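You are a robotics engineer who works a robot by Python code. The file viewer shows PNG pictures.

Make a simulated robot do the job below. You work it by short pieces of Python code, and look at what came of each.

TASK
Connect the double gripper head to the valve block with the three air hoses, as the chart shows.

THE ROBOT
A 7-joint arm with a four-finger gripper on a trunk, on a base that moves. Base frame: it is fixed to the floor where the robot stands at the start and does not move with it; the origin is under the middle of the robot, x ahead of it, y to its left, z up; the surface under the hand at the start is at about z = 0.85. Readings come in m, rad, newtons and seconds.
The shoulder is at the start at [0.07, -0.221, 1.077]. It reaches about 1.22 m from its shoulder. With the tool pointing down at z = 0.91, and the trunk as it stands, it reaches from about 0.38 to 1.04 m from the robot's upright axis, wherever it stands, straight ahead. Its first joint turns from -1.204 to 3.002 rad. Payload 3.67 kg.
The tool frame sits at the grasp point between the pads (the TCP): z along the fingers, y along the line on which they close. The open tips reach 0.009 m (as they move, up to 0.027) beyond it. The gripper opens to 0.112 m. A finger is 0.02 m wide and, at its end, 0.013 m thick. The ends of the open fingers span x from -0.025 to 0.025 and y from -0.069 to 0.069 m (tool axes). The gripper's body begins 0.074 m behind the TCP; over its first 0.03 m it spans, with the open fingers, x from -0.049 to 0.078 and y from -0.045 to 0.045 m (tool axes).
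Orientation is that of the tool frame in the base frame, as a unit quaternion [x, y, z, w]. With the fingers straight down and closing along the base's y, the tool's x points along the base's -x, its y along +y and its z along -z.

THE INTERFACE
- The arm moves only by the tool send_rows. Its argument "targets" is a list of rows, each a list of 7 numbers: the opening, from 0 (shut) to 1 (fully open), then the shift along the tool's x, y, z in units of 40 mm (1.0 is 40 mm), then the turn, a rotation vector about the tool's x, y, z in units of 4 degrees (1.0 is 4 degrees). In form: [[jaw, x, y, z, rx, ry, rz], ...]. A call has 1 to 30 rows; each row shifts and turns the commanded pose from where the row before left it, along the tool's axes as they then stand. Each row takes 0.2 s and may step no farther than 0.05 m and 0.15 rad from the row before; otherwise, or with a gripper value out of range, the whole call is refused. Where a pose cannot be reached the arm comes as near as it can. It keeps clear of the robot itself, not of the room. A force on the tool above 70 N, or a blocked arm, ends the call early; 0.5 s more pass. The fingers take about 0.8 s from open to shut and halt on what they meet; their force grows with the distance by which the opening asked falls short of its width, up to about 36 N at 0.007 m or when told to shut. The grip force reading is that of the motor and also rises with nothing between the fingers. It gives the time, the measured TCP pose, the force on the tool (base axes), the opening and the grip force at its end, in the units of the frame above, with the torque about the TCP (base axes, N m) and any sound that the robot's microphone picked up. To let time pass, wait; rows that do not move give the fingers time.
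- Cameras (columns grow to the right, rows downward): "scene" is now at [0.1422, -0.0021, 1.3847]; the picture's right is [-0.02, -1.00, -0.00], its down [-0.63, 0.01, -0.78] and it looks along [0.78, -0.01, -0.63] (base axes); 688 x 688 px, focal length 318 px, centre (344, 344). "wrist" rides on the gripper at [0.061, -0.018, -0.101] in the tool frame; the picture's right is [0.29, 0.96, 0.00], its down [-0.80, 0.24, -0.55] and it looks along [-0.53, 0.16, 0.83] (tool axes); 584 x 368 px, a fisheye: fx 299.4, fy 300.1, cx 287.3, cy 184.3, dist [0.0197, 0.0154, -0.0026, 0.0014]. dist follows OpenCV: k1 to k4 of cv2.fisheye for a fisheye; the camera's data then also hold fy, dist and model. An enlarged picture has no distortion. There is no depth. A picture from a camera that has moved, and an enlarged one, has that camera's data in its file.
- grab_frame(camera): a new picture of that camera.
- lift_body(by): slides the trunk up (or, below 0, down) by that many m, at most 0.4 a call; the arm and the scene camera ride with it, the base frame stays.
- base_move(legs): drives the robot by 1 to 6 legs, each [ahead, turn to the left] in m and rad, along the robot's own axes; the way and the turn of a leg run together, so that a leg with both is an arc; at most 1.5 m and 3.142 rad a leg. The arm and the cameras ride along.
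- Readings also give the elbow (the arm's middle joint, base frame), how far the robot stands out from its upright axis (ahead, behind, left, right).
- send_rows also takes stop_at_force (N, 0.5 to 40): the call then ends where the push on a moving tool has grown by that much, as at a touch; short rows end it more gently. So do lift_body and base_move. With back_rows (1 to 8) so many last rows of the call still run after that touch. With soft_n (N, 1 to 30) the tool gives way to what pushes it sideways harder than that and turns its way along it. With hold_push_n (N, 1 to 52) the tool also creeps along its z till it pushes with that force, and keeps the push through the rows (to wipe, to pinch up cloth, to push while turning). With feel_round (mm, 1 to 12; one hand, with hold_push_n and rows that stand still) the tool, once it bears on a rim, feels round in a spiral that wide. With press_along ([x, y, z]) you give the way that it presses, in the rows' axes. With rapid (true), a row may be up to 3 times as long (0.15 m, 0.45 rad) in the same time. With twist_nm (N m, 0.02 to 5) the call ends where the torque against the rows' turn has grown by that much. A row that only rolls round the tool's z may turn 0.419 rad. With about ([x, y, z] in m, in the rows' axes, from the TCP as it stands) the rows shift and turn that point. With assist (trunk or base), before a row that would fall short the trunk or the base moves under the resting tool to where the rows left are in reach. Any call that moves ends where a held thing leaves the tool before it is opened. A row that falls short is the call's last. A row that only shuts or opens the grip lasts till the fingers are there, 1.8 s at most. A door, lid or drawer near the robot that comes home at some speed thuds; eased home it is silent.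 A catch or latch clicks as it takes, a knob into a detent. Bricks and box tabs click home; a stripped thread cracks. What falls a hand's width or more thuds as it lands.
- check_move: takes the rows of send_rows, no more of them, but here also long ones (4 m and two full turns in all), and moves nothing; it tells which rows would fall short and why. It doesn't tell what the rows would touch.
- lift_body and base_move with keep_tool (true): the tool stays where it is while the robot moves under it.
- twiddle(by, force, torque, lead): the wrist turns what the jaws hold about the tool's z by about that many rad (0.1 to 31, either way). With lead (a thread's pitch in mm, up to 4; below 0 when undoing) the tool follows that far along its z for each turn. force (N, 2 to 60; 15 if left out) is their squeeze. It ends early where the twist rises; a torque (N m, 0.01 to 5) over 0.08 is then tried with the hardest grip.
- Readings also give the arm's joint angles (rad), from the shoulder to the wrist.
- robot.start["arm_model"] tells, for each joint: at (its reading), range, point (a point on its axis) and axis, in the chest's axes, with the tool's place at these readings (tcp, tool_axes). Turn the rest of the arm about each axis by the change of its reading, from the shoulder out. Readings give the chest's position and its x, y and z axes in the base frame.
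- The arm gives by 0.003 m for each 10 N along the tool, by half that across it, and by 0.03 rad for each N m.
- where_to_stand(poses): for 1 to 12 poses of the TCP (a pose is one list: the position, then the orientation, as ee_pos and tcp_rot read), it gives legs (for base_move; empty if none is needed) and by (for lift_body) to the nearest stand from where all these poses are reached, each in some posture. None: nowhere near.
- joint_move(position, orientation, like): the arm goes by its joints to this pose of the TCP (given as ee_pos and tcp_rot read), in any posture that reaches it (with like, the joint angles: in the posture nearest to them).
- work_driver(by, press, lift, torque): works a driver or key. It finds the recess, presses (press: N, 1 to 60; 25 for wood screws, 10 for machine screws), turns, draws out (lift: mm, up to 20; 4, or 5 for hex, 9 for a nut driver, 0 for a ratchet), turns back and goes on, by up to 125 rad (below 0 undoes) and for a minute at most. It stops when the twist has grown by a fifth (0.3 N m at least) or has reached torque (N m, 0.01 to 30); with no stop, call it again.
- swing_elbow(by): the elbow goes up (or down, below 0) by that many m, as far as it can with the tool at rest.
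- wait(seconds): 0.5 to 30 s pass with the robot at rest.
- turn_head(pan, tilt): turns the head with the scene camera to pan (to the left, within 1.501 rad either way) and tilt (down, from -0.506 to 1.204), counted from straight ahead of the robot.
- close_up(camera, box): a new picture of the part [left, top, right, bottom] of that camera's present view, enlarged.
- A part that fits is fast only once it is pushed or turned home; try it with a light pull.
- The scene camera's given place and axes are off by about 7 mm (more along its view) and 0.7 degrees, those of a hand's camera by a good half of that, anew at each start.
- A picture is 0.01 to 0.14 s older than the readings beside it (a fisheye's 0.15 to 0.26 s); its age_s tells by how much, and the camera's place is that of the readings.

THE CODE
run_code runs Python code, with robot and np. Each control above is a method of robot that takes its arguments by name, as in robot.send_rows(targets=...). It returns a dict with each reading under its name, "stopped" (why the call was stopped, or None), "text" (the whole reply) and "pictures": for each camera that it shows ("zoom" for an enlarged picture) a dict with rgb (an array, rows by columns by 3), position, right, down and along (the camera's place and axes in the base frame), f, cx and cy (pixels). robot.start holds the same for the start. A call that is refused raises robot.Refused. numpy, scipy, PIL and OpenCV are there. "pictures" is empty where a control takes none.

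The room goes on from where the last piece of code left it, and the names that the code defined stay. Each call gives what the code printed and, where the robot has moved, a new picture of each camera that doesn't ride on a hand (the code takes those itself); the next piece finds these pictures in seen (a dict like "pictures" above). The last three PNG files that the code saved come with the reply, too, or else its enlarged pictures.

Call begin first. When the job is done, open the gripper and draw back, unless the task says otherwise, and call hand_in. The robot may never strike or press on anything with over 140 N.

Request:
begin()

```text
The code runs in /workdir/runs/start0.
time_s: 0.0
ee_pos: [0.6408, -0.2539, 1.2046]
tcp_rot: [0.0, 1.0, 0.0, 0.0]
contact_force: [-0.3, 0.4, 0.7]
ft_torque: [-0.01, -0.04, 0.0]
gripper_width: 0.1123
grasp_force: 0.0
joint angles: [2.96, -0.169, -0.211, 1.826, 0.218, -1.18, -0.265]
elbow: [0.1969, -0.1415, 1.5753]
trunk travel left (down, up): [-0.525, 0.315]
robot x, y, heading: [-0.0033, -0.0008, 0.001]
stands out: [0.699, 0.28, 0.3, 0.332]
chest position: [0.0002, 0.0004, 1.0771]
chest axes: [[1.0, 0.0, -0.0001], [0.0, 1.0, 0.0002], [0.0001, -0.0002, 1.0]]
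head pan, tilt: [-0.019, 0.681]
at 0 s; pictures: scene
```

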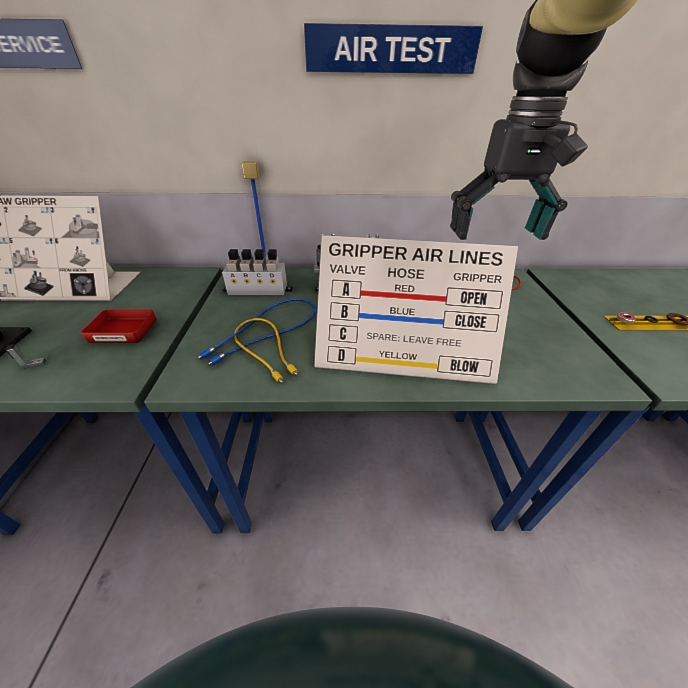

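```python
import json
print({k:(v if k not in('pictures',) else None) for k,v in robot.start.items()})
r=robot.close_up(camera='scene',box=[180,220,360,400])
r=robot.close_up(camera='scene',box=[300,210,540,400])
r=robot.grab_frame(camera='wrist')
print(r.keys()); print({k:v for k,v in r['pictures']['wrist'].items() if k!='rgb'})
```

```text
{'stopped': None, 'text': 'time_s: 0.0\nee_pos: [0.6408, -0.2539, 1.2046]\ntcp_rot: [0.0, 1.0, 0.0, 0.0]\ncontact_force: [-0.3, 0.4, 0.7]\nft_torque: [-0.01, -0.04, 0.0]\ngripper_width: 0.1123\ngrasp_force: 0.0\njoint angles: [2.96, -0.169, -0.211, 1.826, 0.218, -1.18, -0.265]\nelbow: [0.1969, -0.1415, 1.5753]\ntrunk travel left (down, up): [-0.525, 0.315]\nrobot x, y, heading: [-0.0033, -0.0008, 0.001]\nstands out: [0.699, 0.28, 0.3, 0.332]\nchest position: [0.0002, 0.0004, 1.0771]\nchest axes: [[1.0, 0.0, -0.0001], [0.0, 1.0, 0.0002], [0.0001, -0.0002, 1.0]]\nhead pan, tilt: [-0.019, 0.681]', 'time_s': 0.0, 'ee_pos': [0.6408, -0.2539, 1.2046], 'tcp_rot': [0.0, 1.0, 0.0, 0.0], 'contact_force': [-0.3, 0.4, 0.7], 'ft_torque': [-0.01, -0.04, 0.0], 'gripper_width': 0.1123, 'grasp_force': 0.0, 'joint angles': [2.96, -0.169, -0.211, 1.826, 0.218, -1.18, -0.265], 'elbow': [0.1969, -0.1415, 1.5753], 'trunk travel left (down, up)': [-0.525, 0.315], 'robot x, y, heading': [-0.0033, -0.0008, 0.001], 'stands out': [0.699, 0.28, 0.3, 0.332], 'chest position': [0.0002, 0.0004, 1.0771], 'chest axes': [[1.0, 0.0, -0.0001], [0.0, 1.0, 0.0002], [0.0001, -0.0002, 1.0]], 'head pan, tilt': [-0.019, 0.681], 'pictures': None, 'arm_model': {'at': [2.96008, -0.16947, -0.21084, 1.82509, 0.21782, -1.17932, -0.26477], 'range': [[-1.15192, 2.96706], [-0.40143, 2.56563], [-2.56563, 2.56563], [0.03491, 2.51327], [-2.86234, 2.86234], [-2.00713, 2.00713], [-3.00197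, 3.00197]], 'point': [[0.0699, -0.1359, 0.0001], [0.0699, -0.2212, 0.0001], [0.0976, -0.1949, 0.1514], [0.1978, -0.1409, 0.4991], [0.35, -0.174, 0.4736], [0.6413, -0.2531, 0.3492], [0.6413, -0.2531, 0.2942]], 'axis': [[0.0, -1.0, 0.0002], [0.9836, 0.0, -0.1805], [0.1779, 0.1689, 0.9694], [0.1761, 0.9638, -0.2003], [0.8923, -0.2422, -0.381], [-0.2618, -0.9651, 0.0005], [0.0005, -0.0006, -1.0]], 'slides': [False, False, False, False, False, False, False], 'tcp': [0.6414, -0.2532, 0.1277], 'tool_axes': [[-1.0, 0.0001, -0.0005], [0.0001, 1.0, -0.0006], [0.0005, -0.0006, -1.0]]}}
dict_keys(['stopped', 'text', 'taken', 'pictures'])
{'position': array([ 0.58  , -0.2716,  1.3063]), 'right': array([-2.887e-01,  9.574e-01, -6.000e-04]), 'down': array([0.7968, 0.2405, 0.5543]), 'along': array([ 0.5308,  0.1596, -0.8323]), 'f': 299.4, 'cx': 287.3, 'cy': 184.3, 'fy': 300.1, 'dist': array([ 0.0197,  0.0154, -0.0026,  0.0014]), 'model': 'fisheye', 'age_s': 0.215}
at 0 s; pictures: 002_zoom.png, 003_zoom.png
```

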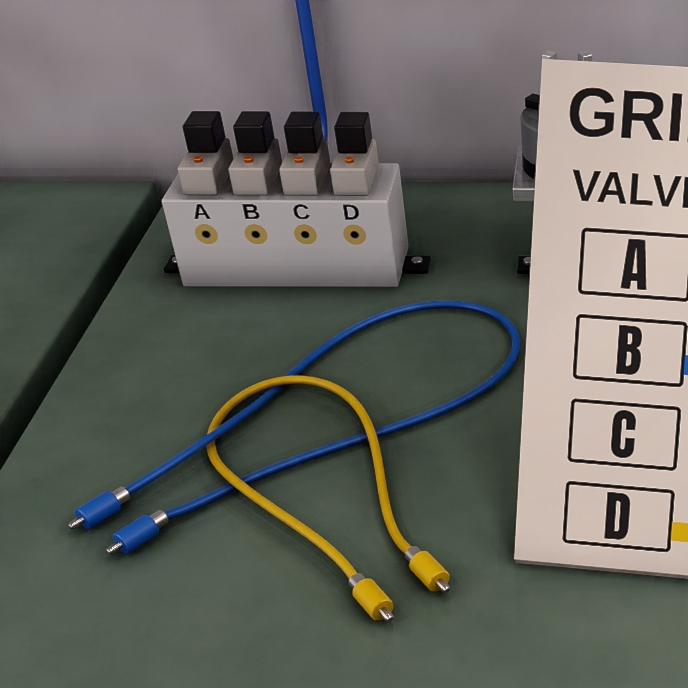

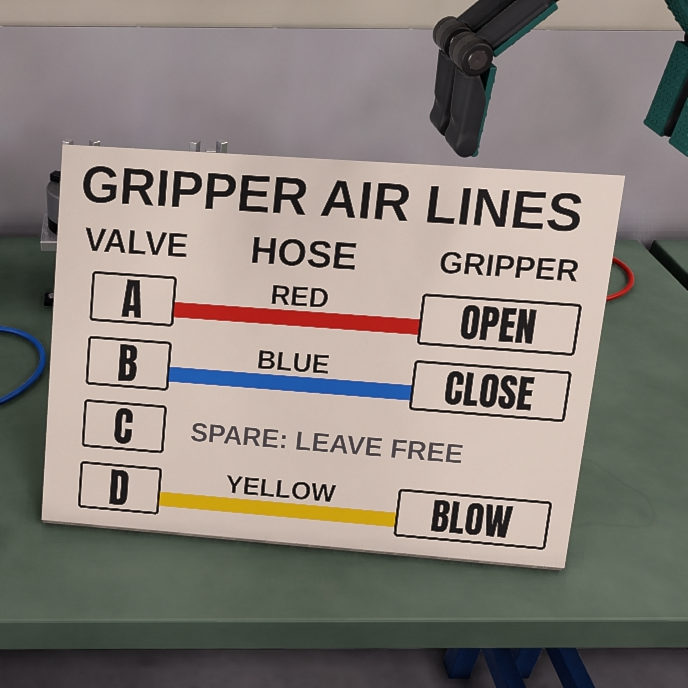

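```python
from PIL import Image
import cv2
from scipy.spatial.transform import Rotation as R
def save(p,name,s=1):
    im=Image.fromarray(p['rgb'] if isinstance(p,dict) else p)
    if s!=1: im=im.resize((int(im.width*s),int(im.height*s)),Image.LANCZOS)
    im.save(name)
def ray(p,u,v):
    if p.get('model')=='fisheye':
        K=np.array([[p['f'],0,p['cx']],[0,p['fy'],p['cy']],[0,0,1]])
        x,y=cv2.fisheye.undistortPoints(np.array([[[u,v]]],float),K,np.array(p['dist'],float))[0,0]
    else:
        x=(u-p['cx'])/p['f'];y=(v-p['cy'])/p.get('fy',p['f'])
    d=x*np.array(p['right'])+y*np.array(p['down'])+np.array(p['along'])
    return d/np.linalg.norm(d)
def onz(p,u,v,z):
    d=ray(p,u,v);o=np.array(p['position']);return o+d*(z-o[2])/d[2]
def proj(p,X):
    d=np.array(X,float)-p['position']
    c=np.array([d@p['right'],d@p['down'],d@p['along']])
    if p.get('model')=='fisheye':
        K=np.array([[p['f'],0,p['cx']],[0,p['fy'],p['cy']],[0,0,1]])
        return cv2.fisheye.distortPoints(np.array([[c[:2]/c[2]]]),K,np.array(p['dist'],float))[0,0]
    return np.array([p['cx']+p['f']*c[0]/c[2],p['cy']+p.get('fy',p['f'])*c[1]/c[2]])
def tri(obs):
    A=np.zeros((3,3));b=np.zeros(3)
    for p,u,v in obs:
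        d=ray(p,u,v);M=np.eye(3)-np.outer(d,d);A+=M;b+=M@np.array(p['position'])
    X=np.linalg.solve(A,b)
    return X,[np.round(proj(p,X)-[u,v],1) for p,u,v in obs]
np.set_printoptions(precision=4,suppress=True)
W0=r['pictures']['wrist'];save(W0,'w.png',2)
S0=robot.start['pictures']['scene']
for n,(u,v) in dict(blk_l=(227,295),blk_r=(285,295),chart_l=(315,367),chart_r=(497,383),b1=(198,357),b2=(209,364),y1=(281,381),y2=(296,374),tabfl=(145,402),tabfr=(652,400),tabbl=(222,268),tabbr=(527,268)).items(): print(n,onz(S0,u,v,0.85))
```

```text
blk_l [1.0686 0.3674 0.85  ]
blk_r [1.0649 0.1756 0.85  ]
chart_l [0.7149 0.0583 0.85  ]
chart_r [ 0.6523 -0.3673  0.85  ]
b1 [0.7579 0.3583 0.85  ]
b2 [0.7309 0.3221 0.85  ]
y1 [0.6686 0.1354 0.85  ]
y2 [0.6913 0.1026 0.85  ]
tabfl [0.6104 0.4238 0.85  ]
tabfr [ 0.5946 -0.6874  0.85  ]
tabbl [1.2718 0.4403 0.85  ]
tabbr [ 1.249  -0.7186  0.85  ]
at 0 s; pictures: w.png
```

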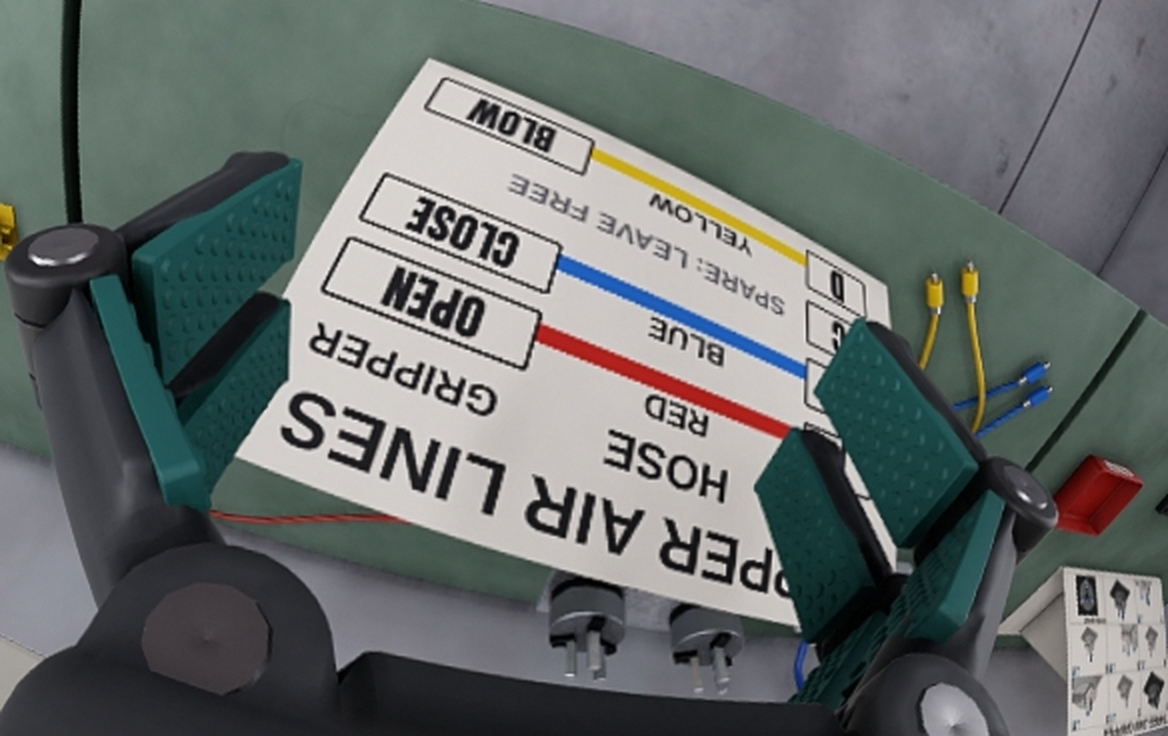

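```python
r=robot.lift_body(by=0.30);print(r['text'])
S1=robot.grab_frame(camera='scene')['pictures']['scene']
W1=robot.grab_frame(camera='wrist')['pictures']['wrist'];save(W1,'w.png',2)
z=robot.close_up(camera='scene',box=[220,290,540,480])['pictures']['zoom'];save(z,'z.png')
```

```text
time_s: 4.1
ee_pos: [0.6407, -0.2532, 1.5043]
tcp_rot: [0.0, 1.0, 0.0, 0.0]
contact_force: [0.6, 1.0, -0.1]
ft_torque: [0.01, -0.01, 0.01]
gripper_width: 0.1123
grasp_force: 0.1
joint angles: [2.962, -0.169, -0.211, 1.822, 0.216, -1.183, -0.265]
elbow: [0.1962, -0.1418, 1.875]
trunk travel left (down, up): [-0.825, 0.015]
robot x, y, heading: [-0.0033, -0.0008, 0.001]
stands out: [0.699, 0.28, 0.3, 0.333]
chest position: [0.0002, -0.0015, 1.3746]
chest axes: [[1.0, 0.0, -0.0001], [0.0, 1.0, 0.0003], [0.0001, -0.0003, 1.0]]
head pan, tilt: [-0.019, 0.681]
at 4 s; pictures: scene, w.png, z.png
```

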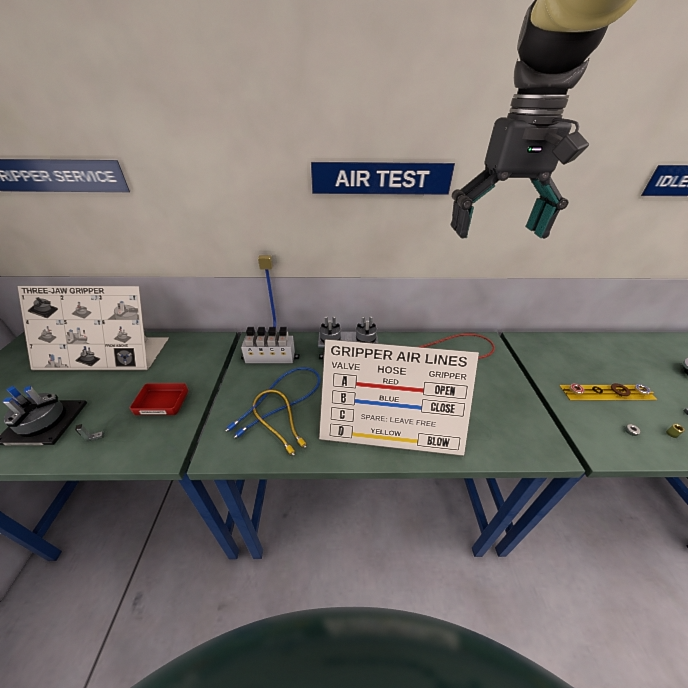

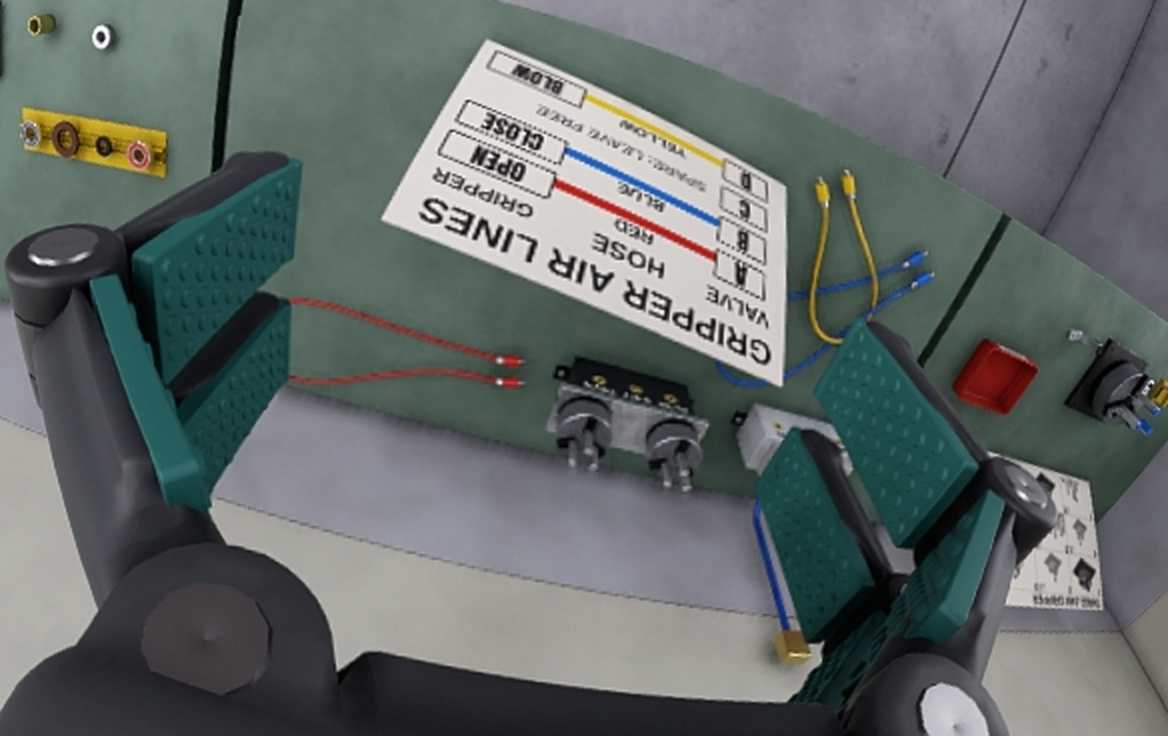

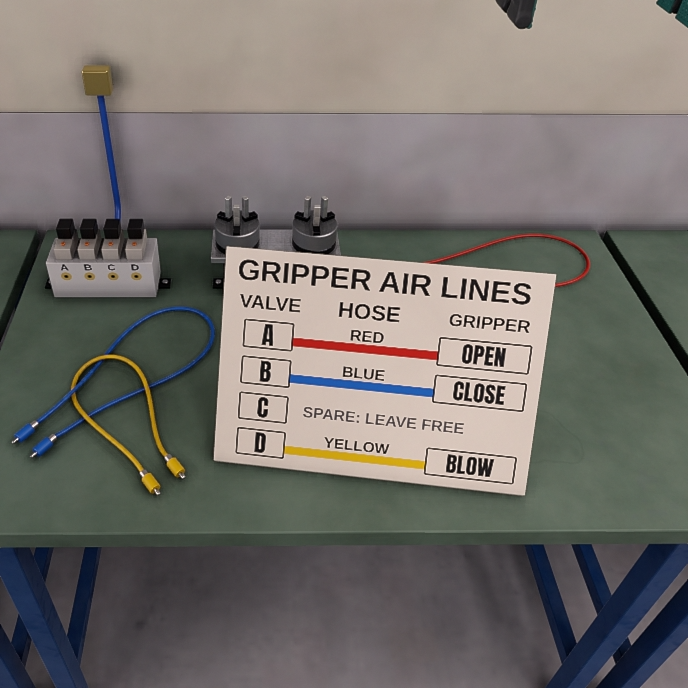

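```python
Z1=z
print('TL',tri([(S0,321.6,234.7),(Z1,227,246),(W1,781/2,385/2)]))
print('TR',tri([(S0,517.7,246.3),(Z1,555.5,274),(W1,383/2,220/2)]))
print('BL',tri([(S0,314.7,366),(Z1,214.5,459),(W1,787/2,186/2)]))
print('BR',tri([(S0,497,382.5),(Z1,525,493),(W1,488/2,40/2)]))
k=180/688
for n,a,b in [('A',(206,234),(67,276)),('B',(256,234),(90,276)),('C',(305,234),(113,276)),('D',(354,234),(136,276))]:
    print(n,tri([(S0,180+a[0]*k,220+a[1]*k),(Z1,*b)]))
print(tri([(S0,180+388*k,220+617*k),(Z1,157,493),(W1,847/2,171/2)]))
print(tri([(S0,180+70*k,220+526*k),(Z1,12,442),(W1,935/2,274/2)]))
for u,v in [(522,362),(524,384),(498,360),(290,300),(290,380),(555,372),(740,415)]: print(onz(W1,u/2,v/2,0.855))
zw=robot.close_up(camera='wrist',box=[240,150,380,260])['pictures']['zoom']
```

```text
TL (array([0.8515, 0.0329, 1.1239]), [array([0.8, 1.5]), array([2.8, 1.3]), array([2.4, 2.6])])
TR (array([ 0.7916, -0.3839,  1.1208]), [array([-0.3,  0.2]), array([3.3, 0.6]), array([1.6, 1.3])])
BL (array([0.703 , 0.0564, 0.863 ]), [array([0.5, 0.4]), array([2.4, 1.9]), array([1.4, 1.7])])
BR (array([ 0.6432, -0.3605,  0.8618]), [array([ 0.1, -0.2]), array([3.3, 1.9]), array([1.4, 1.4])])
A (array([1.0463, 0.326 , 0.9118]), [array([-0.1,  0. ]), array([ 0.1, -0.1])])
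B (array([1.0462, 0.2858, 0.9113]), [array([-0.3,  0.1]), array([ 0.5, -0.1])])
C (array([1.0455, 0.2459, 0.9113]), [array([-0.3,  0.1]), array([ 0.6, -0.1])])
D (array([1.0447, 0.2058, 0.9113]), [array([-0.4,  0.1]), array([ 0.7, -0.1])])
(array([0.6529, 0.1299, 0.8619]), [array([0.3, 0.8]), array([3.4, 1.7]), array([1.6, 1.9])])
(array([0.7365, 0.3452, 0.8642]), [array([0.4, 0.7]), array([2.4, 1.5]), array([1.2, 1.5])])
[ 1.0721 -0.2106  0.855 ]
[ 1.1103 -0.198   0.855 ]
[ 1.079  -0.2461  0.855 ]
[ 1.0657 -0.5773  0.855 ]
[ 1.2174 -0.5733  0.855 ]
[ 1.0751 -0.1583  0.855 ]
[1.0697 0.1525 0.855 ]
at 4 s; pictures: 010_zoom.png
```

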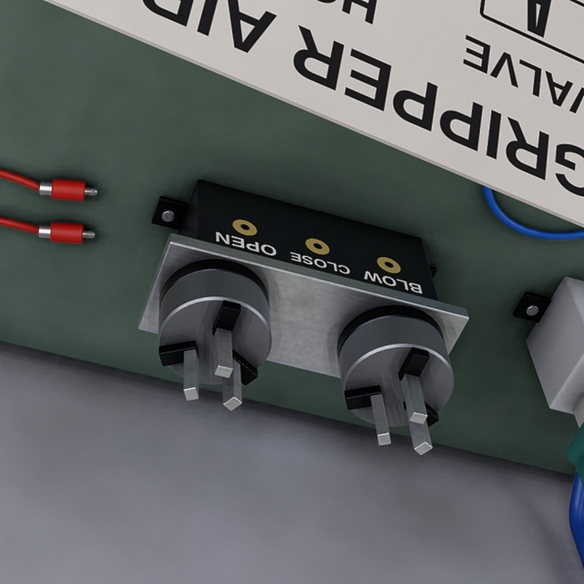

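```python
r=robot.base_move(legs=[[0,1.5708],[0.27,0],[0,-1.5708],[0.17,0]]);print(r['text'])
r=robot.turn_head(pan=-0.15,tilt=0.85);print(r['text'])
S2=robot.grab_frame(camera='scene')['pictures']['scene']
```

```text
time_s: 14.9
ee_pos: [0.8075, 0.0096, 1.5067]
tcp_rot: [0.003, 1.0, 0.0, 0.002]
contact_force: [-0.6, -0.1, -0.7]
ft_torque: [-0.02, -0.06, 0.02]
gripper_width: 0.1123
grasp_force: 0.6
joint angles: [2.962, -0.168, -0.211, 1.82, 0.215, -1.185, -0.264]
elbow: [0.3677, 0.1236, 1.8739]
trunk travel left (down, up): [-0.823, 0.017]
robot x, y, heading: [0.1726, 0.2704, -0.009]
stands out: [0.695, 0.28, 0.3, 0.332]
chest position: [0.1689, 0.2664, 1.3735]
chest axes: [[1.0, -0.005, 0.0022], [0.005, 1.0, 0.0], [-0.0022, 0.0, 1.0]]
head pan, tilt: [-0.019, 0.681]
time_s: 16.0
ee_pos: [0.8107, 0.0095, 1.5046]
tcp_rot: [0.003, 1.0, 0.0, 0.0]
contact_force: [-0.2, 0.2, 0.2]
ft_torque: [0.02, -0.02, 0.03]
gripper_width: 0.1123
grasp_force: 0.0
joint angles: [2.962, -0.168, -0.211, 1.82, 0.215, -1.185, -0.264]
elbow: [0.3677, 0.1236, 1.8739]
trunk travel left (down, up): [-0.823, 0.017]
robot x, y, heading: [0.1717, 0.2654, -0.003]
stands out: [0.699, 0.28, 0.3, 0.332]
chest position: [0.1704, 0.2669, 1.3732]
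chest axes: [[1.0, -0.0049, 0.0001], [0.0049, 1.0, 0.0002], [-0.0001, -0.0002, 1.0]]
head pan, tilt: [-0.15, 0.852]
at 16 s; pictures: scene
```

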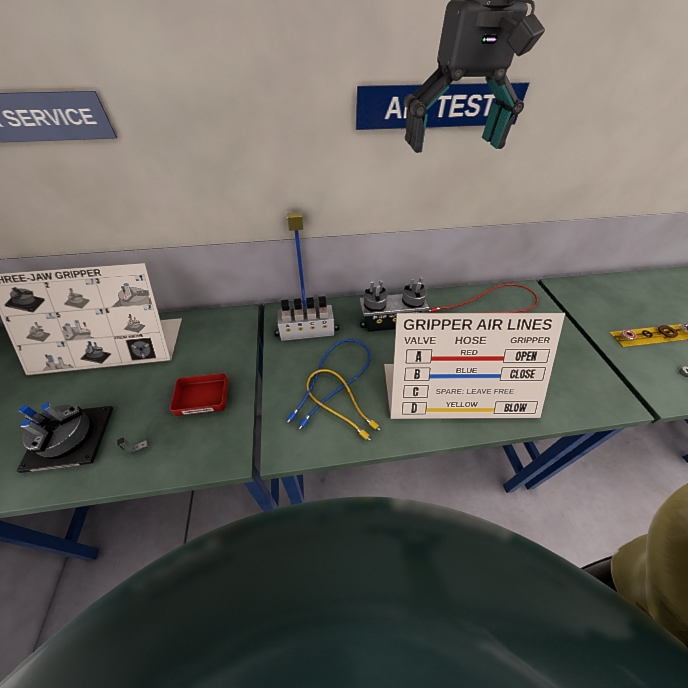

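```python
def st():
    global last
    last=robot.wait(seconds=0.5);return last
def pose(r=None):
    r=r or last
    return np.array(r['ee_pos']),R.from_quat(r['tcp_rot'])
R0=R.from_quat([0,1,0,0])
def ori(yaw=0,tilt=0):
    # yaw(deg): direction of tool -x in plane ; tilt(deg): fingers lean forward (toward tool -x side), wrist back
    return R.from_euler('z',yaw,degrees=True)*R.from_euler('y',-tilt,degrees=True)*R0
def mkrows(p0,q0,p1,q1,jaw,step=0.03,astep=0.10,rv=None):
    rv=(q0.inv()*q1).as_rotvec() if rv is None else rv
    n=max(1,int(np.ceil(max(np.linalg.norm(p1-p0)/step,np.linalg.norm(rv)/astep))))
    rows=[];q=q0
    for i in range(n):
        d=q.inv().apply((p1-p0)/n)
        rows.append([float(jaw)]+[float(a) for a in d/0.04]+[float(a) for a in np.degrees(rv/n)/4])
        q=q*R.from_rotvec(rv/n)
    return rows
JAW=1.0
def show(r):
    p,q=pose(r);mx=q.apply([-1,0,0]);zz=q.apply([0,0,1])
    print('t',r['time_s'],'p',p,'-x',np.round(mx,3),'z',np.round(zz,3),'F',r['contact_force'],'T',r['ft_torque'],'w',r['gripper_width'],'g',r['grasp_force'],'stop',r['stopped'])
    known=('time_s','ee_pos','tcp_rot','contact_force','ft_torque','gripper_width','grasp_force','joint angles','elbow','trunk travel','robot x','stands out','chest','head pan')
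    ex=[l for l in r['text'].split('\n') if not l.startswith(known)]
    if ex: print('   ',ex)
def send(rows,quiet=False,**kw):
    global last
    for i in range(0,len(rows),30):
        last=robot.send_rows(targets=rows[i:i+30],**kw)
        if last['stopped']: break
    if not quiet: show(last)
    return last
def go(p1,q1=None,jaw=None,step=0.03,astep=0.10,quiet=False,**kw):
    global JAW
    if jaw is not None: JAW=jaw
    p0,q0=pose()
    q1=q0 if q1 is None else q1
    return send(mkrows(p0,q0,np.array(p1,float),q1,JAW,step,astep),quiet,**kw)
def chk(p1,q1):
    p0,q0=pose()
    print(robot.check_move(targets=mkrows(p0,q0,np.array(p1,float),q1,JAW,0.06,0.2))['text'])
def wr(name=None,s=2):
    p=robot.grab_frame(camera='wrist')['pictures']['wrist']
    if name: save(p,name,s)
    return p
def zoom(cam,box,name=None):
    p=robot.close_up(camera=cam,box=[int(round(b)) for b in box])['pictures']['zoom']
    if name: save(p,name)
    return p
st()
print(ori(0,20).apply([0,0,1]))
Z2a=zoom('scene',[265,265,445,445],'a.png')
Z2b=zoom('scene',[350,260,560,380],'b.png')
chk([0.85,0.2,1.25],ori(0,10))
```

```text
[ 0.342   0.     -0.9397]
every row is in reach
at 16 s; pictures: scene, a.png, b.png
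```

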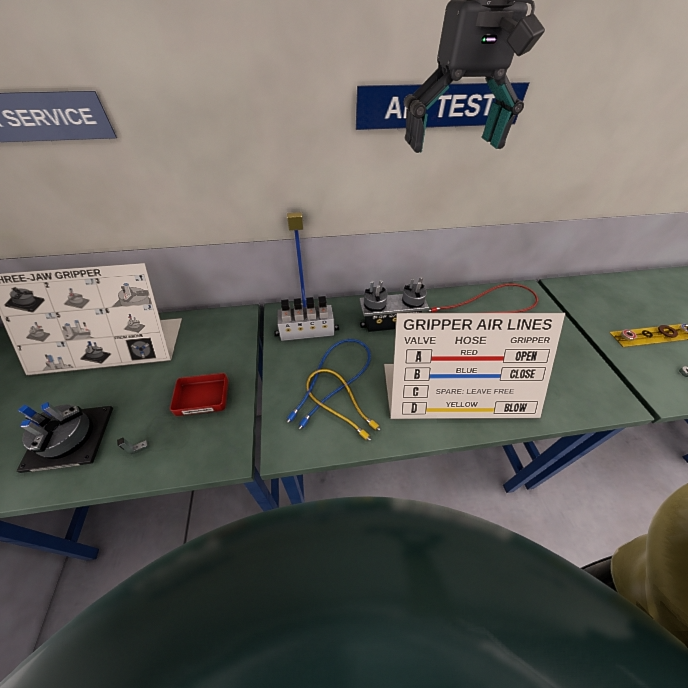

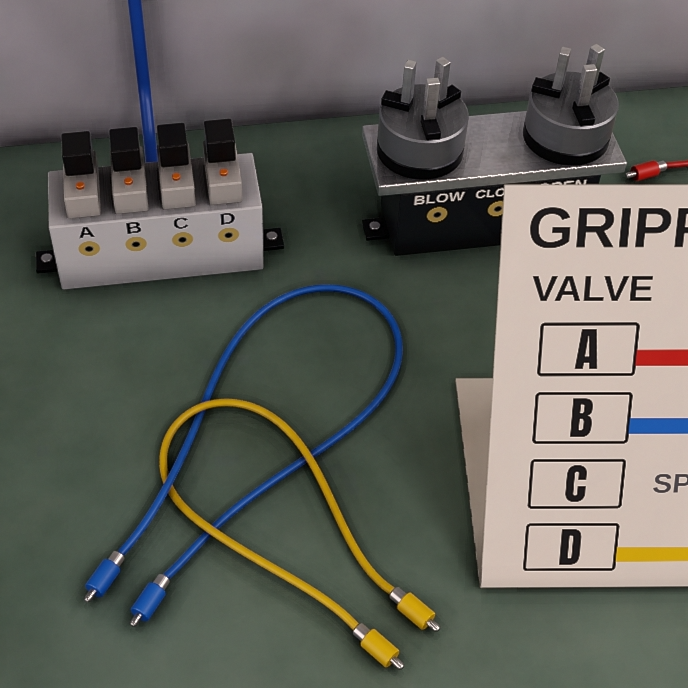

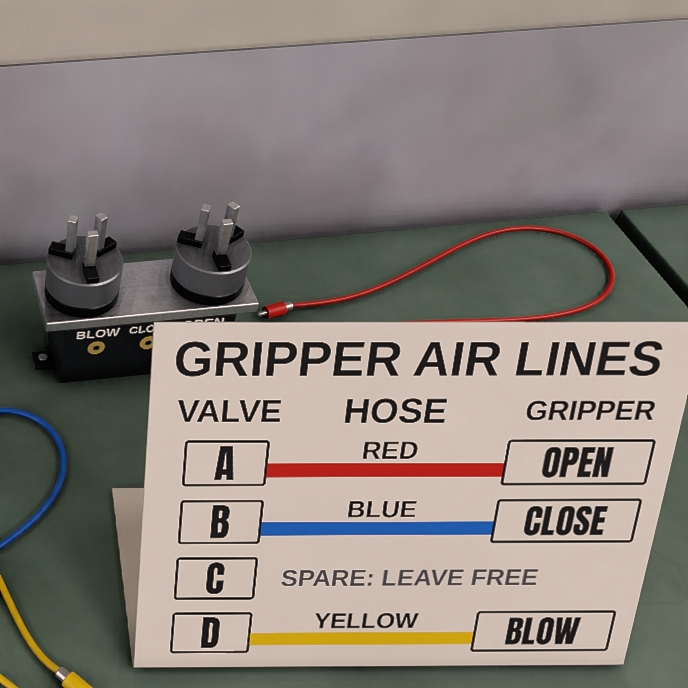

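```python
go([0.80,0.25,1.45],ori(0,0))
go([0.78,0.25,1.12],ori(0,-10))
print(last['joint angles'],last['elbow'])
st()
W2=wr('w.png')
Zw=zoom('wrist',[160,0,480,320],'a.png')
```

```text
t 17.5 p [0.8097 0.038  1.499 ] -x [ 1.    -0.006  0.   ] z [ 0.  0. -1.] F [0.1, 0.0, 0.4] T [0.02, -0.01, -0.01] w 0.1123 g 0.1 stop None
    ["out of reach, approached as far as the arm can: row 2 (row 2: the arm would meet the robot's body; short by 0.028 m and 0.0 rad)", "joints allow a turn about the tool's z of: [0.0, -2.618]"]
t 21.7 p [0.7804 0.248  1.118 ] -x [ 0.985  0.002 -0.171] z [-0.171 -0.    -0.985] F [-0.2, 1.4, -0.7] T [0.0, 0.01, 0.03] w 0.1123 g 0.0 stop None
    ["joints allow a turn about the tool's z of: [0.0, -4.189]"]
[2.477, -0.246, 0.246, 1.97, 0.15, -0.641, 0.208] [0.5797, 0.1798, 1.7508]
at 22 s; pictures: scene, w.png, a.png
```

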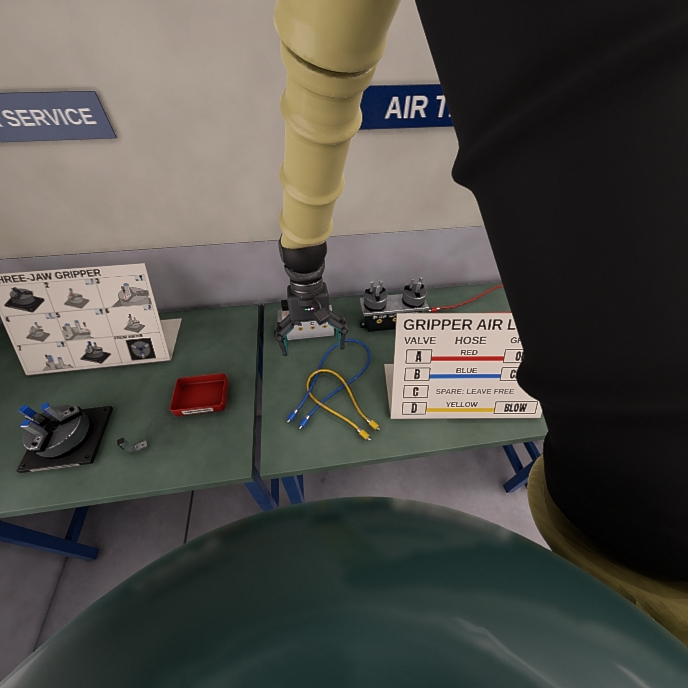

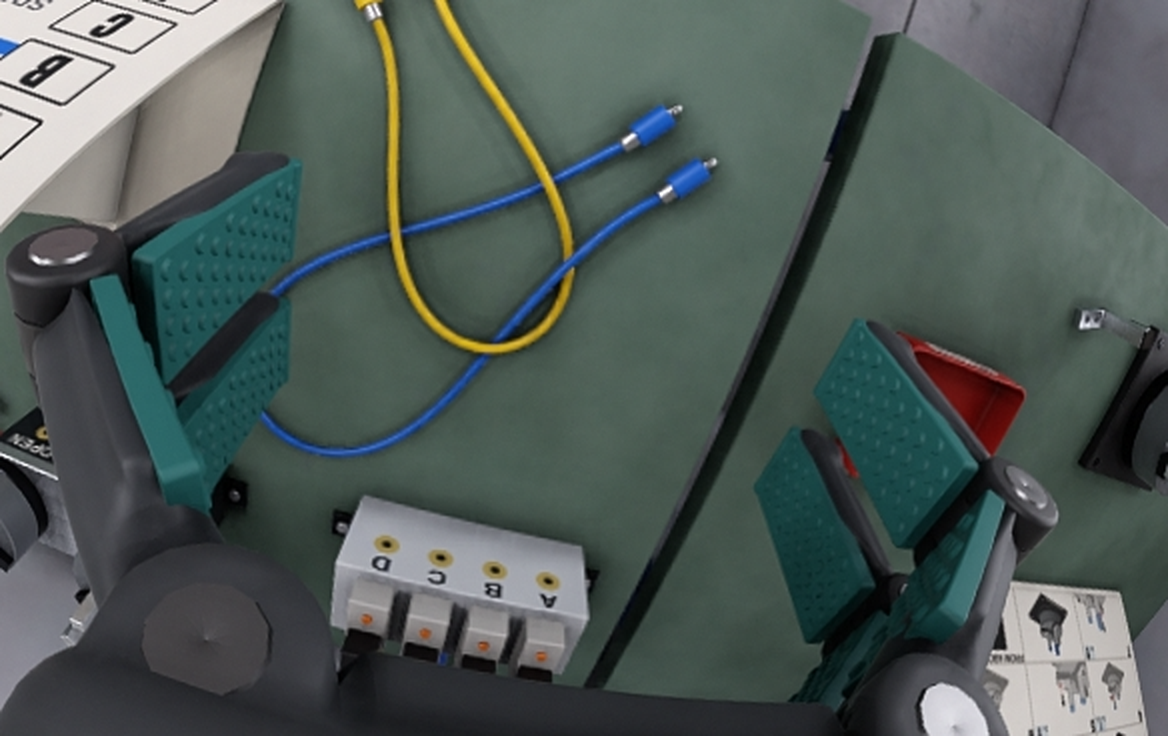

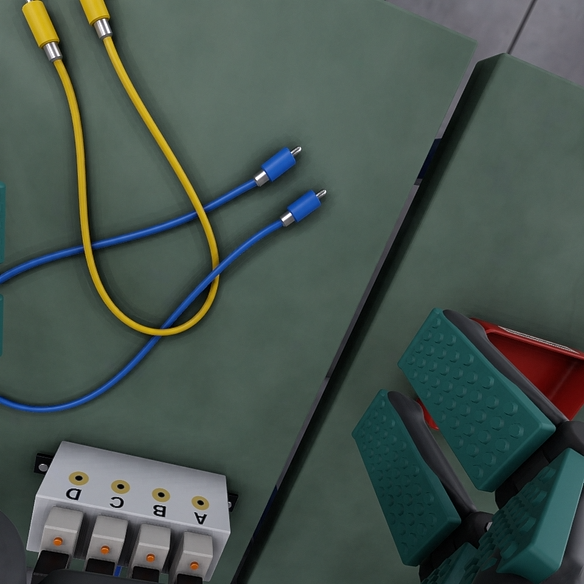

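```python
class Short(Exception):pass
def send(rows,quiet=False,**kw):
    global last
    for i in range(0,len(rows),30):
        last=robot.send_rows(targets=rows[i:i+30],**kw)
        if 'out of reach' in last['text']:
            show(last);raise Short()
        if last['stopped']: break
    if not quiet or last['stopped']: show(last)
    if last['stopped'] and 'stop_at_force' not in kw: raise Short()
    return last
def wz(X,half=50,name=None):
    w=wr();u,v=proj(w,X)
    u=np.clip(u,half,584-half);v=np.clip(v,half,368-half)
    p=zoom('wrist',[u-half,v-half,u+half,v+half],name)
    p['ee']=pose();return p
VA=np.array([1.046,0.266,0.911])
V={}
go([0.92,0.27,1.03],ori(0,0));st();V[0]=wz(VA+[0,0,0.02],120,'a.png')
go([0.90,0.27,0.97],ori(0,20));st();V[1]=wz(VA+[0,0,0.02],130,'b.png')
go([0.95,0.36,1.0],ori(-45,15));st();V[2]=wz(VA+[0,0,0.02],130,'c.png')
print(last['joint angles'],last['elbow'])
print({k:v for k,v in V[2].items() if k!='rgb'})
```

```text
t 24.0 p [0.9205 0.2724 1.031 ] -x [ 1.     0.002 -0.01 ] z [-0.01   0.004 -1.   ] F [-0.4, 0.5, 0.1] T [0.02, -0.03, 0.02] w 0.1123 g 0.1 stop None
    ["joints allow a turn about the tool's z of: [0.349, -4.189]"]
t 28.2 p [0.8995 0.2676 0.9726] -x [ 0.939 -0.004  0.344] z [ 0.344 -0.003 -0.939] F [-0.2, -0.2, 0.1] T [-0.01, 0.0, 0.0] w 0.1123 g 0.1 stop None
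    ["joints allow a turn about the tool's z of: [2.269, -1.396]"]
t 31.6 p [0.95   0.3593 0.9988] -x [ 0.684 -0.683  0.258] z [ 0.182 -0.183 -0.966] F [-0.2, -1.1, -0.2] T [-0.01, -0.01, 0.03] w 0.1123 g 0.1 stop None
    ["joints allow a turn about the tool's z of: [1.047, -5.061]"]
[2.009, -0.136, 0.581, 1.524, -1.134, -0.794, 2.075] [0.7165, 0.132, 1.5663]
{'position': array([0.8759, 0.4081, 1.0797]), 'right': array([ 0.4816,  0.8731, -0.0751]), 'down': array([ 0.6136, -0.2748,  0.7402]), 'along': array([ 0.6257, -0.4027, -0.6681]), 'f': 557.2, 'cx': 381.4, 'cy': 196.6, 'age_s': 0.202, 'ee': (array([0.95  , 0.3594, 0.999 ]), Rotation.from_matrix(array([[-0.6838,  0.7066,  0.182 ],
                            [ 0.6826,  0.7076, -0.1826],
                            [-0.2578, -0.0006, -0.9662]])))}
at 32 s; pictures: scene, a.png, b.png, c.png
```

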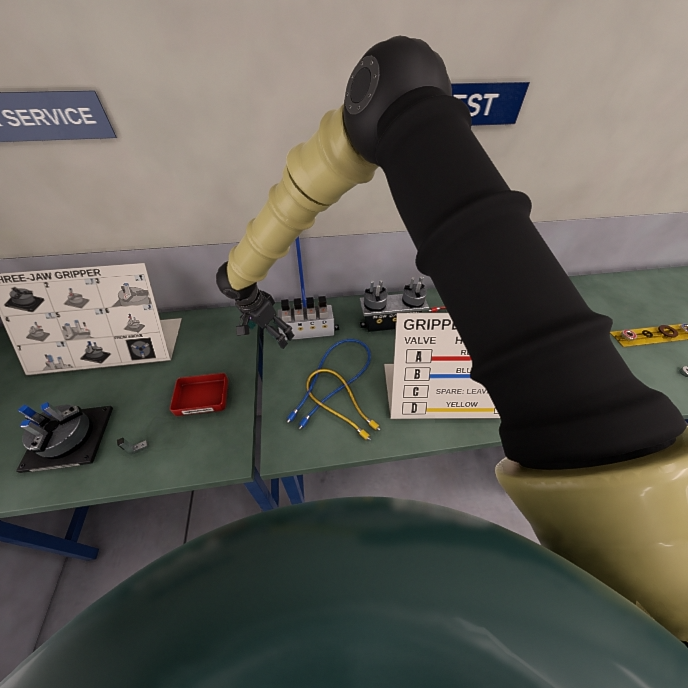

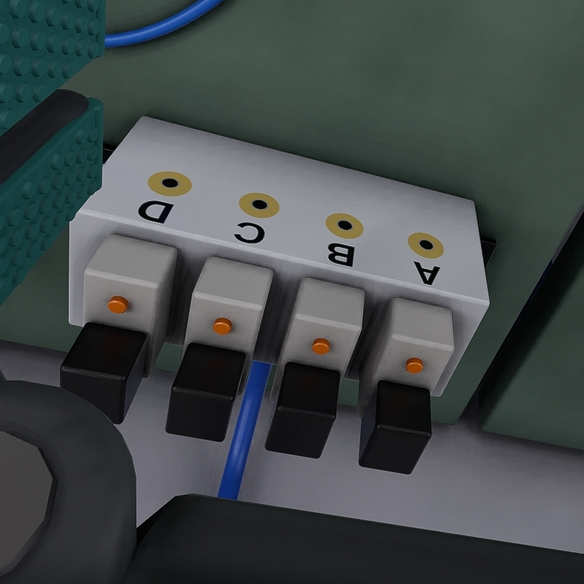

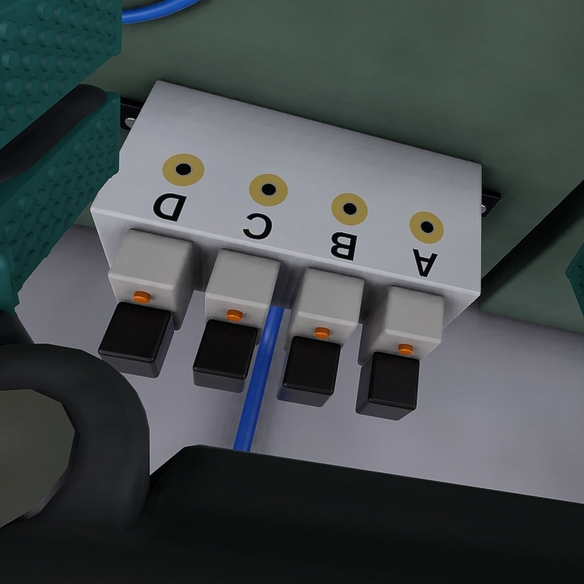

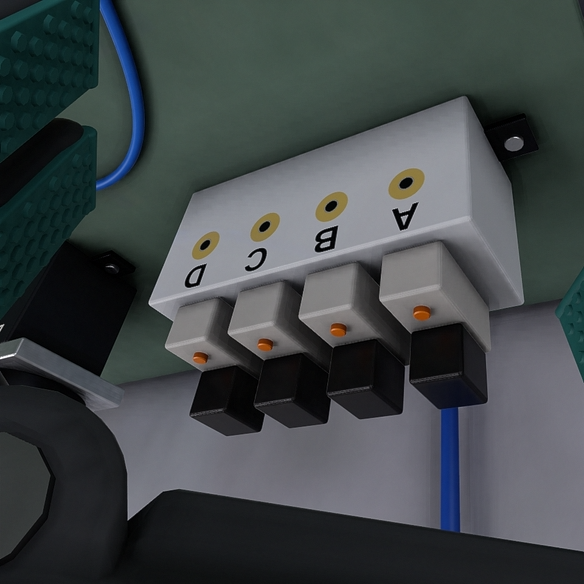

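```python
go([0.95,0.24,0.99],ori(25,10));st();V[3]=wz(VA+[0,0,0.02],130)
go([0.98,0.27,0.95],ori(0,0));st();V[4]=wz(VA+[0,0,0.0],150,'a.png')
HE=np.array([1.046,-0.04,0.911])
H={}
go([0.94,0.20,1.0],ori(-20,5))
go([0.95,0.13,0.99],ori(-45,10));st();H[0]=wz(HE+[0,0,0.03],120,'b.png')
print(last['joint angles'],last['elbow'])
save(V[3],'c.png')
```

```text
t 35.1 p [0.9476 0.2393 0.9895] -x [0.892 0.419 0.169] z [ 0.154  0.069 -0.986] F [0.9, -0.4, -0.4] T [0.0, 0.01, -0.03] w 0.1123 g 0.0 stop None
    ["joints allow a turn about the tool's z of: [3.665, -3.665]"]
t 37.0 p [0.9805 0.2689 0.95  ] -x [ 1.    -0.004  0.004] z [ 0.004  0.004 -1.   ] F [-0.7, -0.2, -0.4] T [0.03, 0.02, -0.02] w 0.1123 g 0.1 stop None
    ["joints allow a turn about the tool's z of: [2.967, -4.014]"]
t 38.9 p [0.9417 0.2    0.9998] -x [ 0.936 -0.342  0.089] z [ 0.084 -0.029 -0.996] F [-0.1, -0.7, 0.5] T [-0.02, 0.02, -0.02] w 0.1123 g 0.1 stop None
    ["joints allow a turn about the tool's z of: [2.618, -4.538]"]
t 40.5 p [0.9493 0.1316 0.9906] -x [ 0.702 -0.691  0.173] z [ 0.118 -0.126 -0.985] F [-0.8, 0.1, -0.9] T [0.01, -0.01, -0.03] w 0.1123 g 0.0 stop None
    ["joints allow a turn about the tool's z of: [2.269, -4.887]"]
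[2.075, 0.173, 0.407, 1.71, -1.159, -0.627, 1.845] [0.7055, -0.0327, 1.5945]
at 41 s; pictures: scene, a.png, b.png, c.png
```

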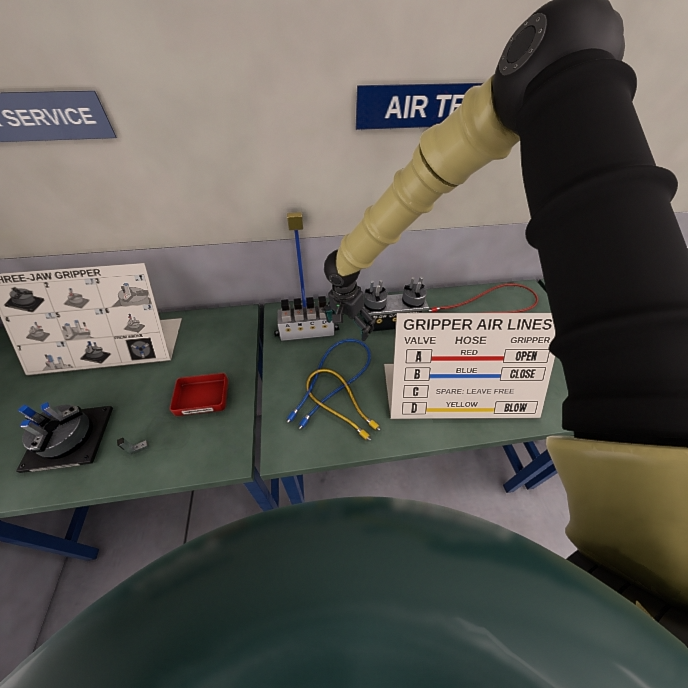

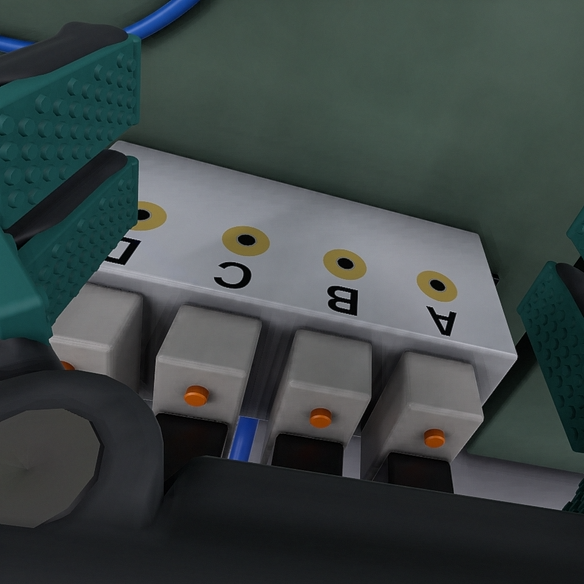

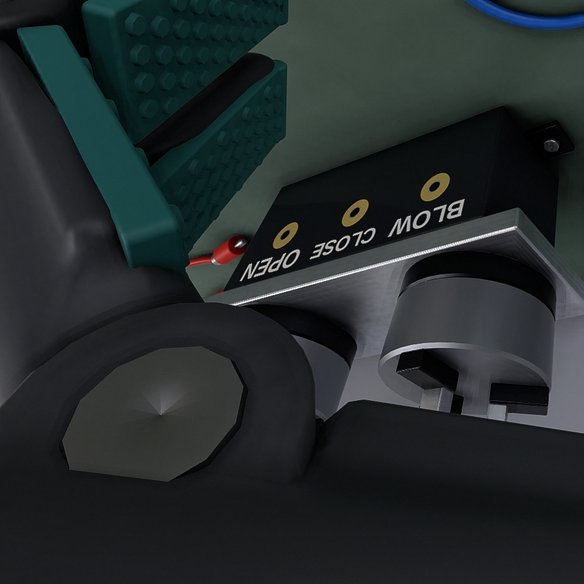

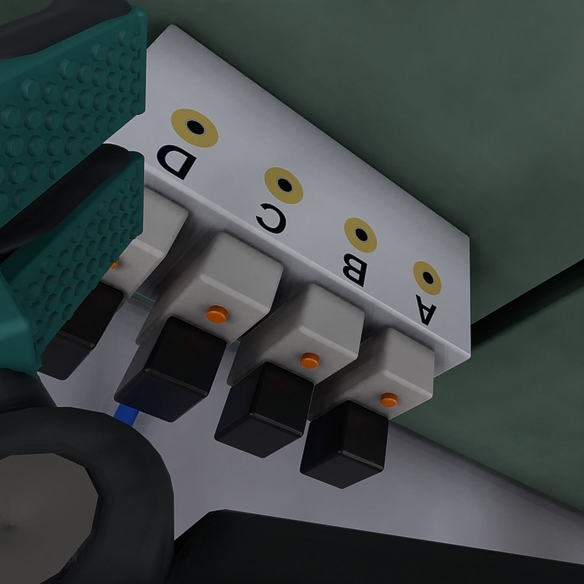

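```python
from scipy.optimize import least_squares
def holes(p):
    im=p['rgb'].astype(float)
    yel=(im[...,0]+im[...,1])/2-im[...,2]
    m=((yel>25)&(im[...,0]>im[...,1]*0.95)&(im[...,1]>im[...,0]*0.7)).astype(np.uint8)
    cs,hi=cv2.findContours(m,cv2.RETR_CCOMP,cv2.CHAIN_APPROX_NONE)
    out=[]
    for i,c in enumerate(cs):
        if hi[0][i][3]>=0 and len(c)>=12:
            e=cv2.fitEllipse(c);par=cs[hi[0][i][3]];e2=cv2.fitEllipse(par)
            if e2[1][1]<5*e[1][1]: out.append((e[0][0],e[0][1],e[1][1],e2[0][0],e2[0][1],e2[1][1]))
    return np.array(sorted(out))
OBS=[] # (pic,name,u,v)
for k in V:
    h=holes(V[k]);print(k,np.round(h,1))
    for n,x in zip('DCBA'[4-len(h):],h): OBS.append((V[k],n,x[0]+.5,x[1]+.5))
h=holes(H[0]);print(h)
CAM=np.zeros(6)
def cor(p,c=None):
    c=CAM if c is None else c
    q=dict(p);Rt=p['ee'][1]
    dR=R.from_rotvec(Rt.apply(c[3:]))
    q['position']=p['position']+Rt.apply(c[:3])
    for k in('right','down','along'): q[k]=dR.apply(p[k])
    return q
P={'A':[1.046,.326,.911],'B':[1.046,.286,.911],'C':[1.046,.246,.911],'D':[1.046,.206,.911]}
def BA():
    global CAM,P
    names=sorted(set(o[1] for o in OBS))
    def f(x):
        c=x[:6];X=dict(zip(names,x[6:].reshape(-1,3)));res=[]
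        for p,n,u,v in OBS:
            q=cor(p,c);d=ray(q,u,v);w=X[n]-q['position']
            res+=list((w-d*(w@d))/0.0003)
        res+=list(c[:3]/0.003)+list(c[3:]/0.006)
        return np.array(res)
    x0=np.r_[CAM,np.concatenate([P[n] for n in names])]
    s=least_squares(f,x0,x_scale=0.001)
    CAM=s.x[:6];P.update(zip(names,s.x[6:].reshape(-1,3)))
    sd=np.sqrt(np.diag(np.linalg.inv(s.jac.T@s.jac)))
    print('CAM',CAM,'sd',sd[:6],'rms mm',0.3*np.sqrt(np.mean(s.fun[:-6]**2)*1.5))
    for i,n in enumerate(names):print(n,P[n],sd[6+3*i:9+3*i])
BA()
```

```text
0 [[169.6 182.6  19.  169.4 183.2  43.5]
 [259.2 204.1  18.2 258.8 204.9  40.1]
 [344.4 224.7  17.1 344.1 225.5  38.1]
 [425.9 244.4  16.7 425.4 245.1  37.1]]
1 [[183.1 168.9  18.3 182.7 169.4  41.5]
 [268.3 189.1  17.3 268.  189.5  38.3]
 [349.4 208.4  16.7 349.  208.9  36.5]
 [426.7 226.8  16.1 426.2 227.1  35.7]]
2 [[204.9 244.4  15.8 205.1 245.3  34. ]
 [264.2 226.2  16.2 264.7 226.7  35.1]
 [330.8 205.6  16.4 331.2 206.4  37.1]
 [405.6 182.7  17.6 406.  183.3  39.6]]
3 [[195.  127.   22.9 194.1 127.6  51.6]
 [284.5 184.7  20.3 283.3 185.2  44.3]
 [361.  234.3  17.9 360.1 234.7  40.1]
 [427.6 277.4  17.  426.7 277.6  37.4]]
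4 [[246.  239.5  21.5 245.3 240.6  47. ]
 [345.  263.1  20.2 344.3 264.   44. ]
 [437.1 284.9  19.7 436.6 285.9  42.9]]
[[284.556  234.556   14.8989 285.0484 235.0748  33.1514]
 [354.2316 211.9663  15.538  354.7789 212.4015  34.2606]
 [434.0602 185.9947  15.6316 434.664  186.5717  35.1817]]
CAM [-0.0037  0.0033  0.0035  0.0063  0.0151 -0.0236] sd [0.001  0.0007 0.0014 0.0034 0.002  0.0042] rms mm 0.4729189920105047
A [1.0387 0.3209 0.9007] [0.0004 0.0004 0.0008]
B [1.0393 0.2806 0.9007] [0.0003 0.0003 0.0008]
C [1.0398 0.2401 0.9008] [0.0004 0.0004 0.0009]
D [1.0407 0.1998 0.9007] [0.0005 0.0005 0.0009]
at 41 s; pictures: none, as the robot has not moved
```

```python
for p,n,u,v in OBS: print(n,np.round(proj(cor(p),P[n])-[u,v],2),end=' ')
print()
for k in V:
    p=V[k];t,q=p['ee'];print(k,q.inv().apply(p['position']-t),q.inv().apply(p['along']),q.inv().apply(p['right']),p['f'],p['cx'],p['cy'])
for i in range(3):
    w=wr();print(w['position'],w['along'],w['right'])
for n in 'ABCD': print(n,tri([(p,u,v) for p,m,u,v in OBS if m==n]))
```

```text
D [ 1.64 -0.11] C [ 1.07 -0.53] B [ 1.06 -0.58] A [ 0.67 -0.8 ] D [ 1.59 -1.61] C [ 0.74 -1.15] B [ 0.6  -0.74] A [ 0.52 -0.16] D [-0.92  1.9 ] C [-1.16  1.15] B [-0.9  0.6] A [-0.65 -0.24] D [-1.78 -0.26] C [-2.09 -0.29] B [-1.82  0.13] A [-1.39  0.65] C [1.59 1.03] B [0.77 0.69] A [0.05 0.54] 
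0 [ 0.0603 -0.0205 -0.1032] [-0.5282  0.1602  0.8339] [ 0.2882  0.9576 -0.0015] 606.9 413.0 174.9
1 [ 0.0614 -0.0189 -0.1012] [-0.5304  0.158   0.8328] [0.2869 0.9579 0.0009] 541.2 396.4 160.4
2 [ 0.0631 -0.018  -0.1004] [-0.5305  0.1576  0.8329] [0.286  0.9582 0.0008] 557.2 381.4 196.6
3 [ 0.06   -0.0198 -0.1016] [-0.532   0.1604  0.8314] [ 0.2887  0.9574 -0.    ] 549.0 424.4 221.1
4 [ 0.0625 -0.0184 -0.1017] [-0.5312  0.1601  0.832 ] [ 0.2888  0.9574 -0.    ] 459.8 373.3 214.2
[0.8808 0.1729 1.0801] [ 0.5834 -0.3582 -0.7289] [ 0.4703  0.8807 -0.0565]
[0.8808 0.1729 1.0801] [ 0.5834 -0.3582 -0.7289] [ 0.4703  0.8807 -0.0565]
[0.8808 0.1729 1.0801] [ 0.5834 -0.3582 -0.7289] [ 0.4703  0.8807 -0.0565]
A (array([1.0402, 0.316 , 0.9049]), [array([ 2.6, -2.9]), array([ 0.9, -1. ]), array([1. , 6.3]), array([ 0.2, -2.5]), array([-1.1,  0.8])])
B (array([1.0396, 0.2751, 0.9049]), [array([ 2.8, -2.9]), array([ 1., -1.]), array([0.8, 6. ]), array([-0.4, -3. ]), array([-0.4,  0.9])])
C (array([1.0388, 0.2344, 0.9051]), [array([ 2.6, -3.1]), array([ 1.1, -0.8]), array([0.6, 5.5]), array([-0.9, -3.4]), array([0.3, 1.1])])
D (array([1.0383, 0.1939, 0.9052]), [array([ 3., -3.]), array([ 1.6, -0.6]), array([0.8, 5.4]), array([-1.4, -3.6])])
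at 41 s; pictures: none, as the robot has not moved
```

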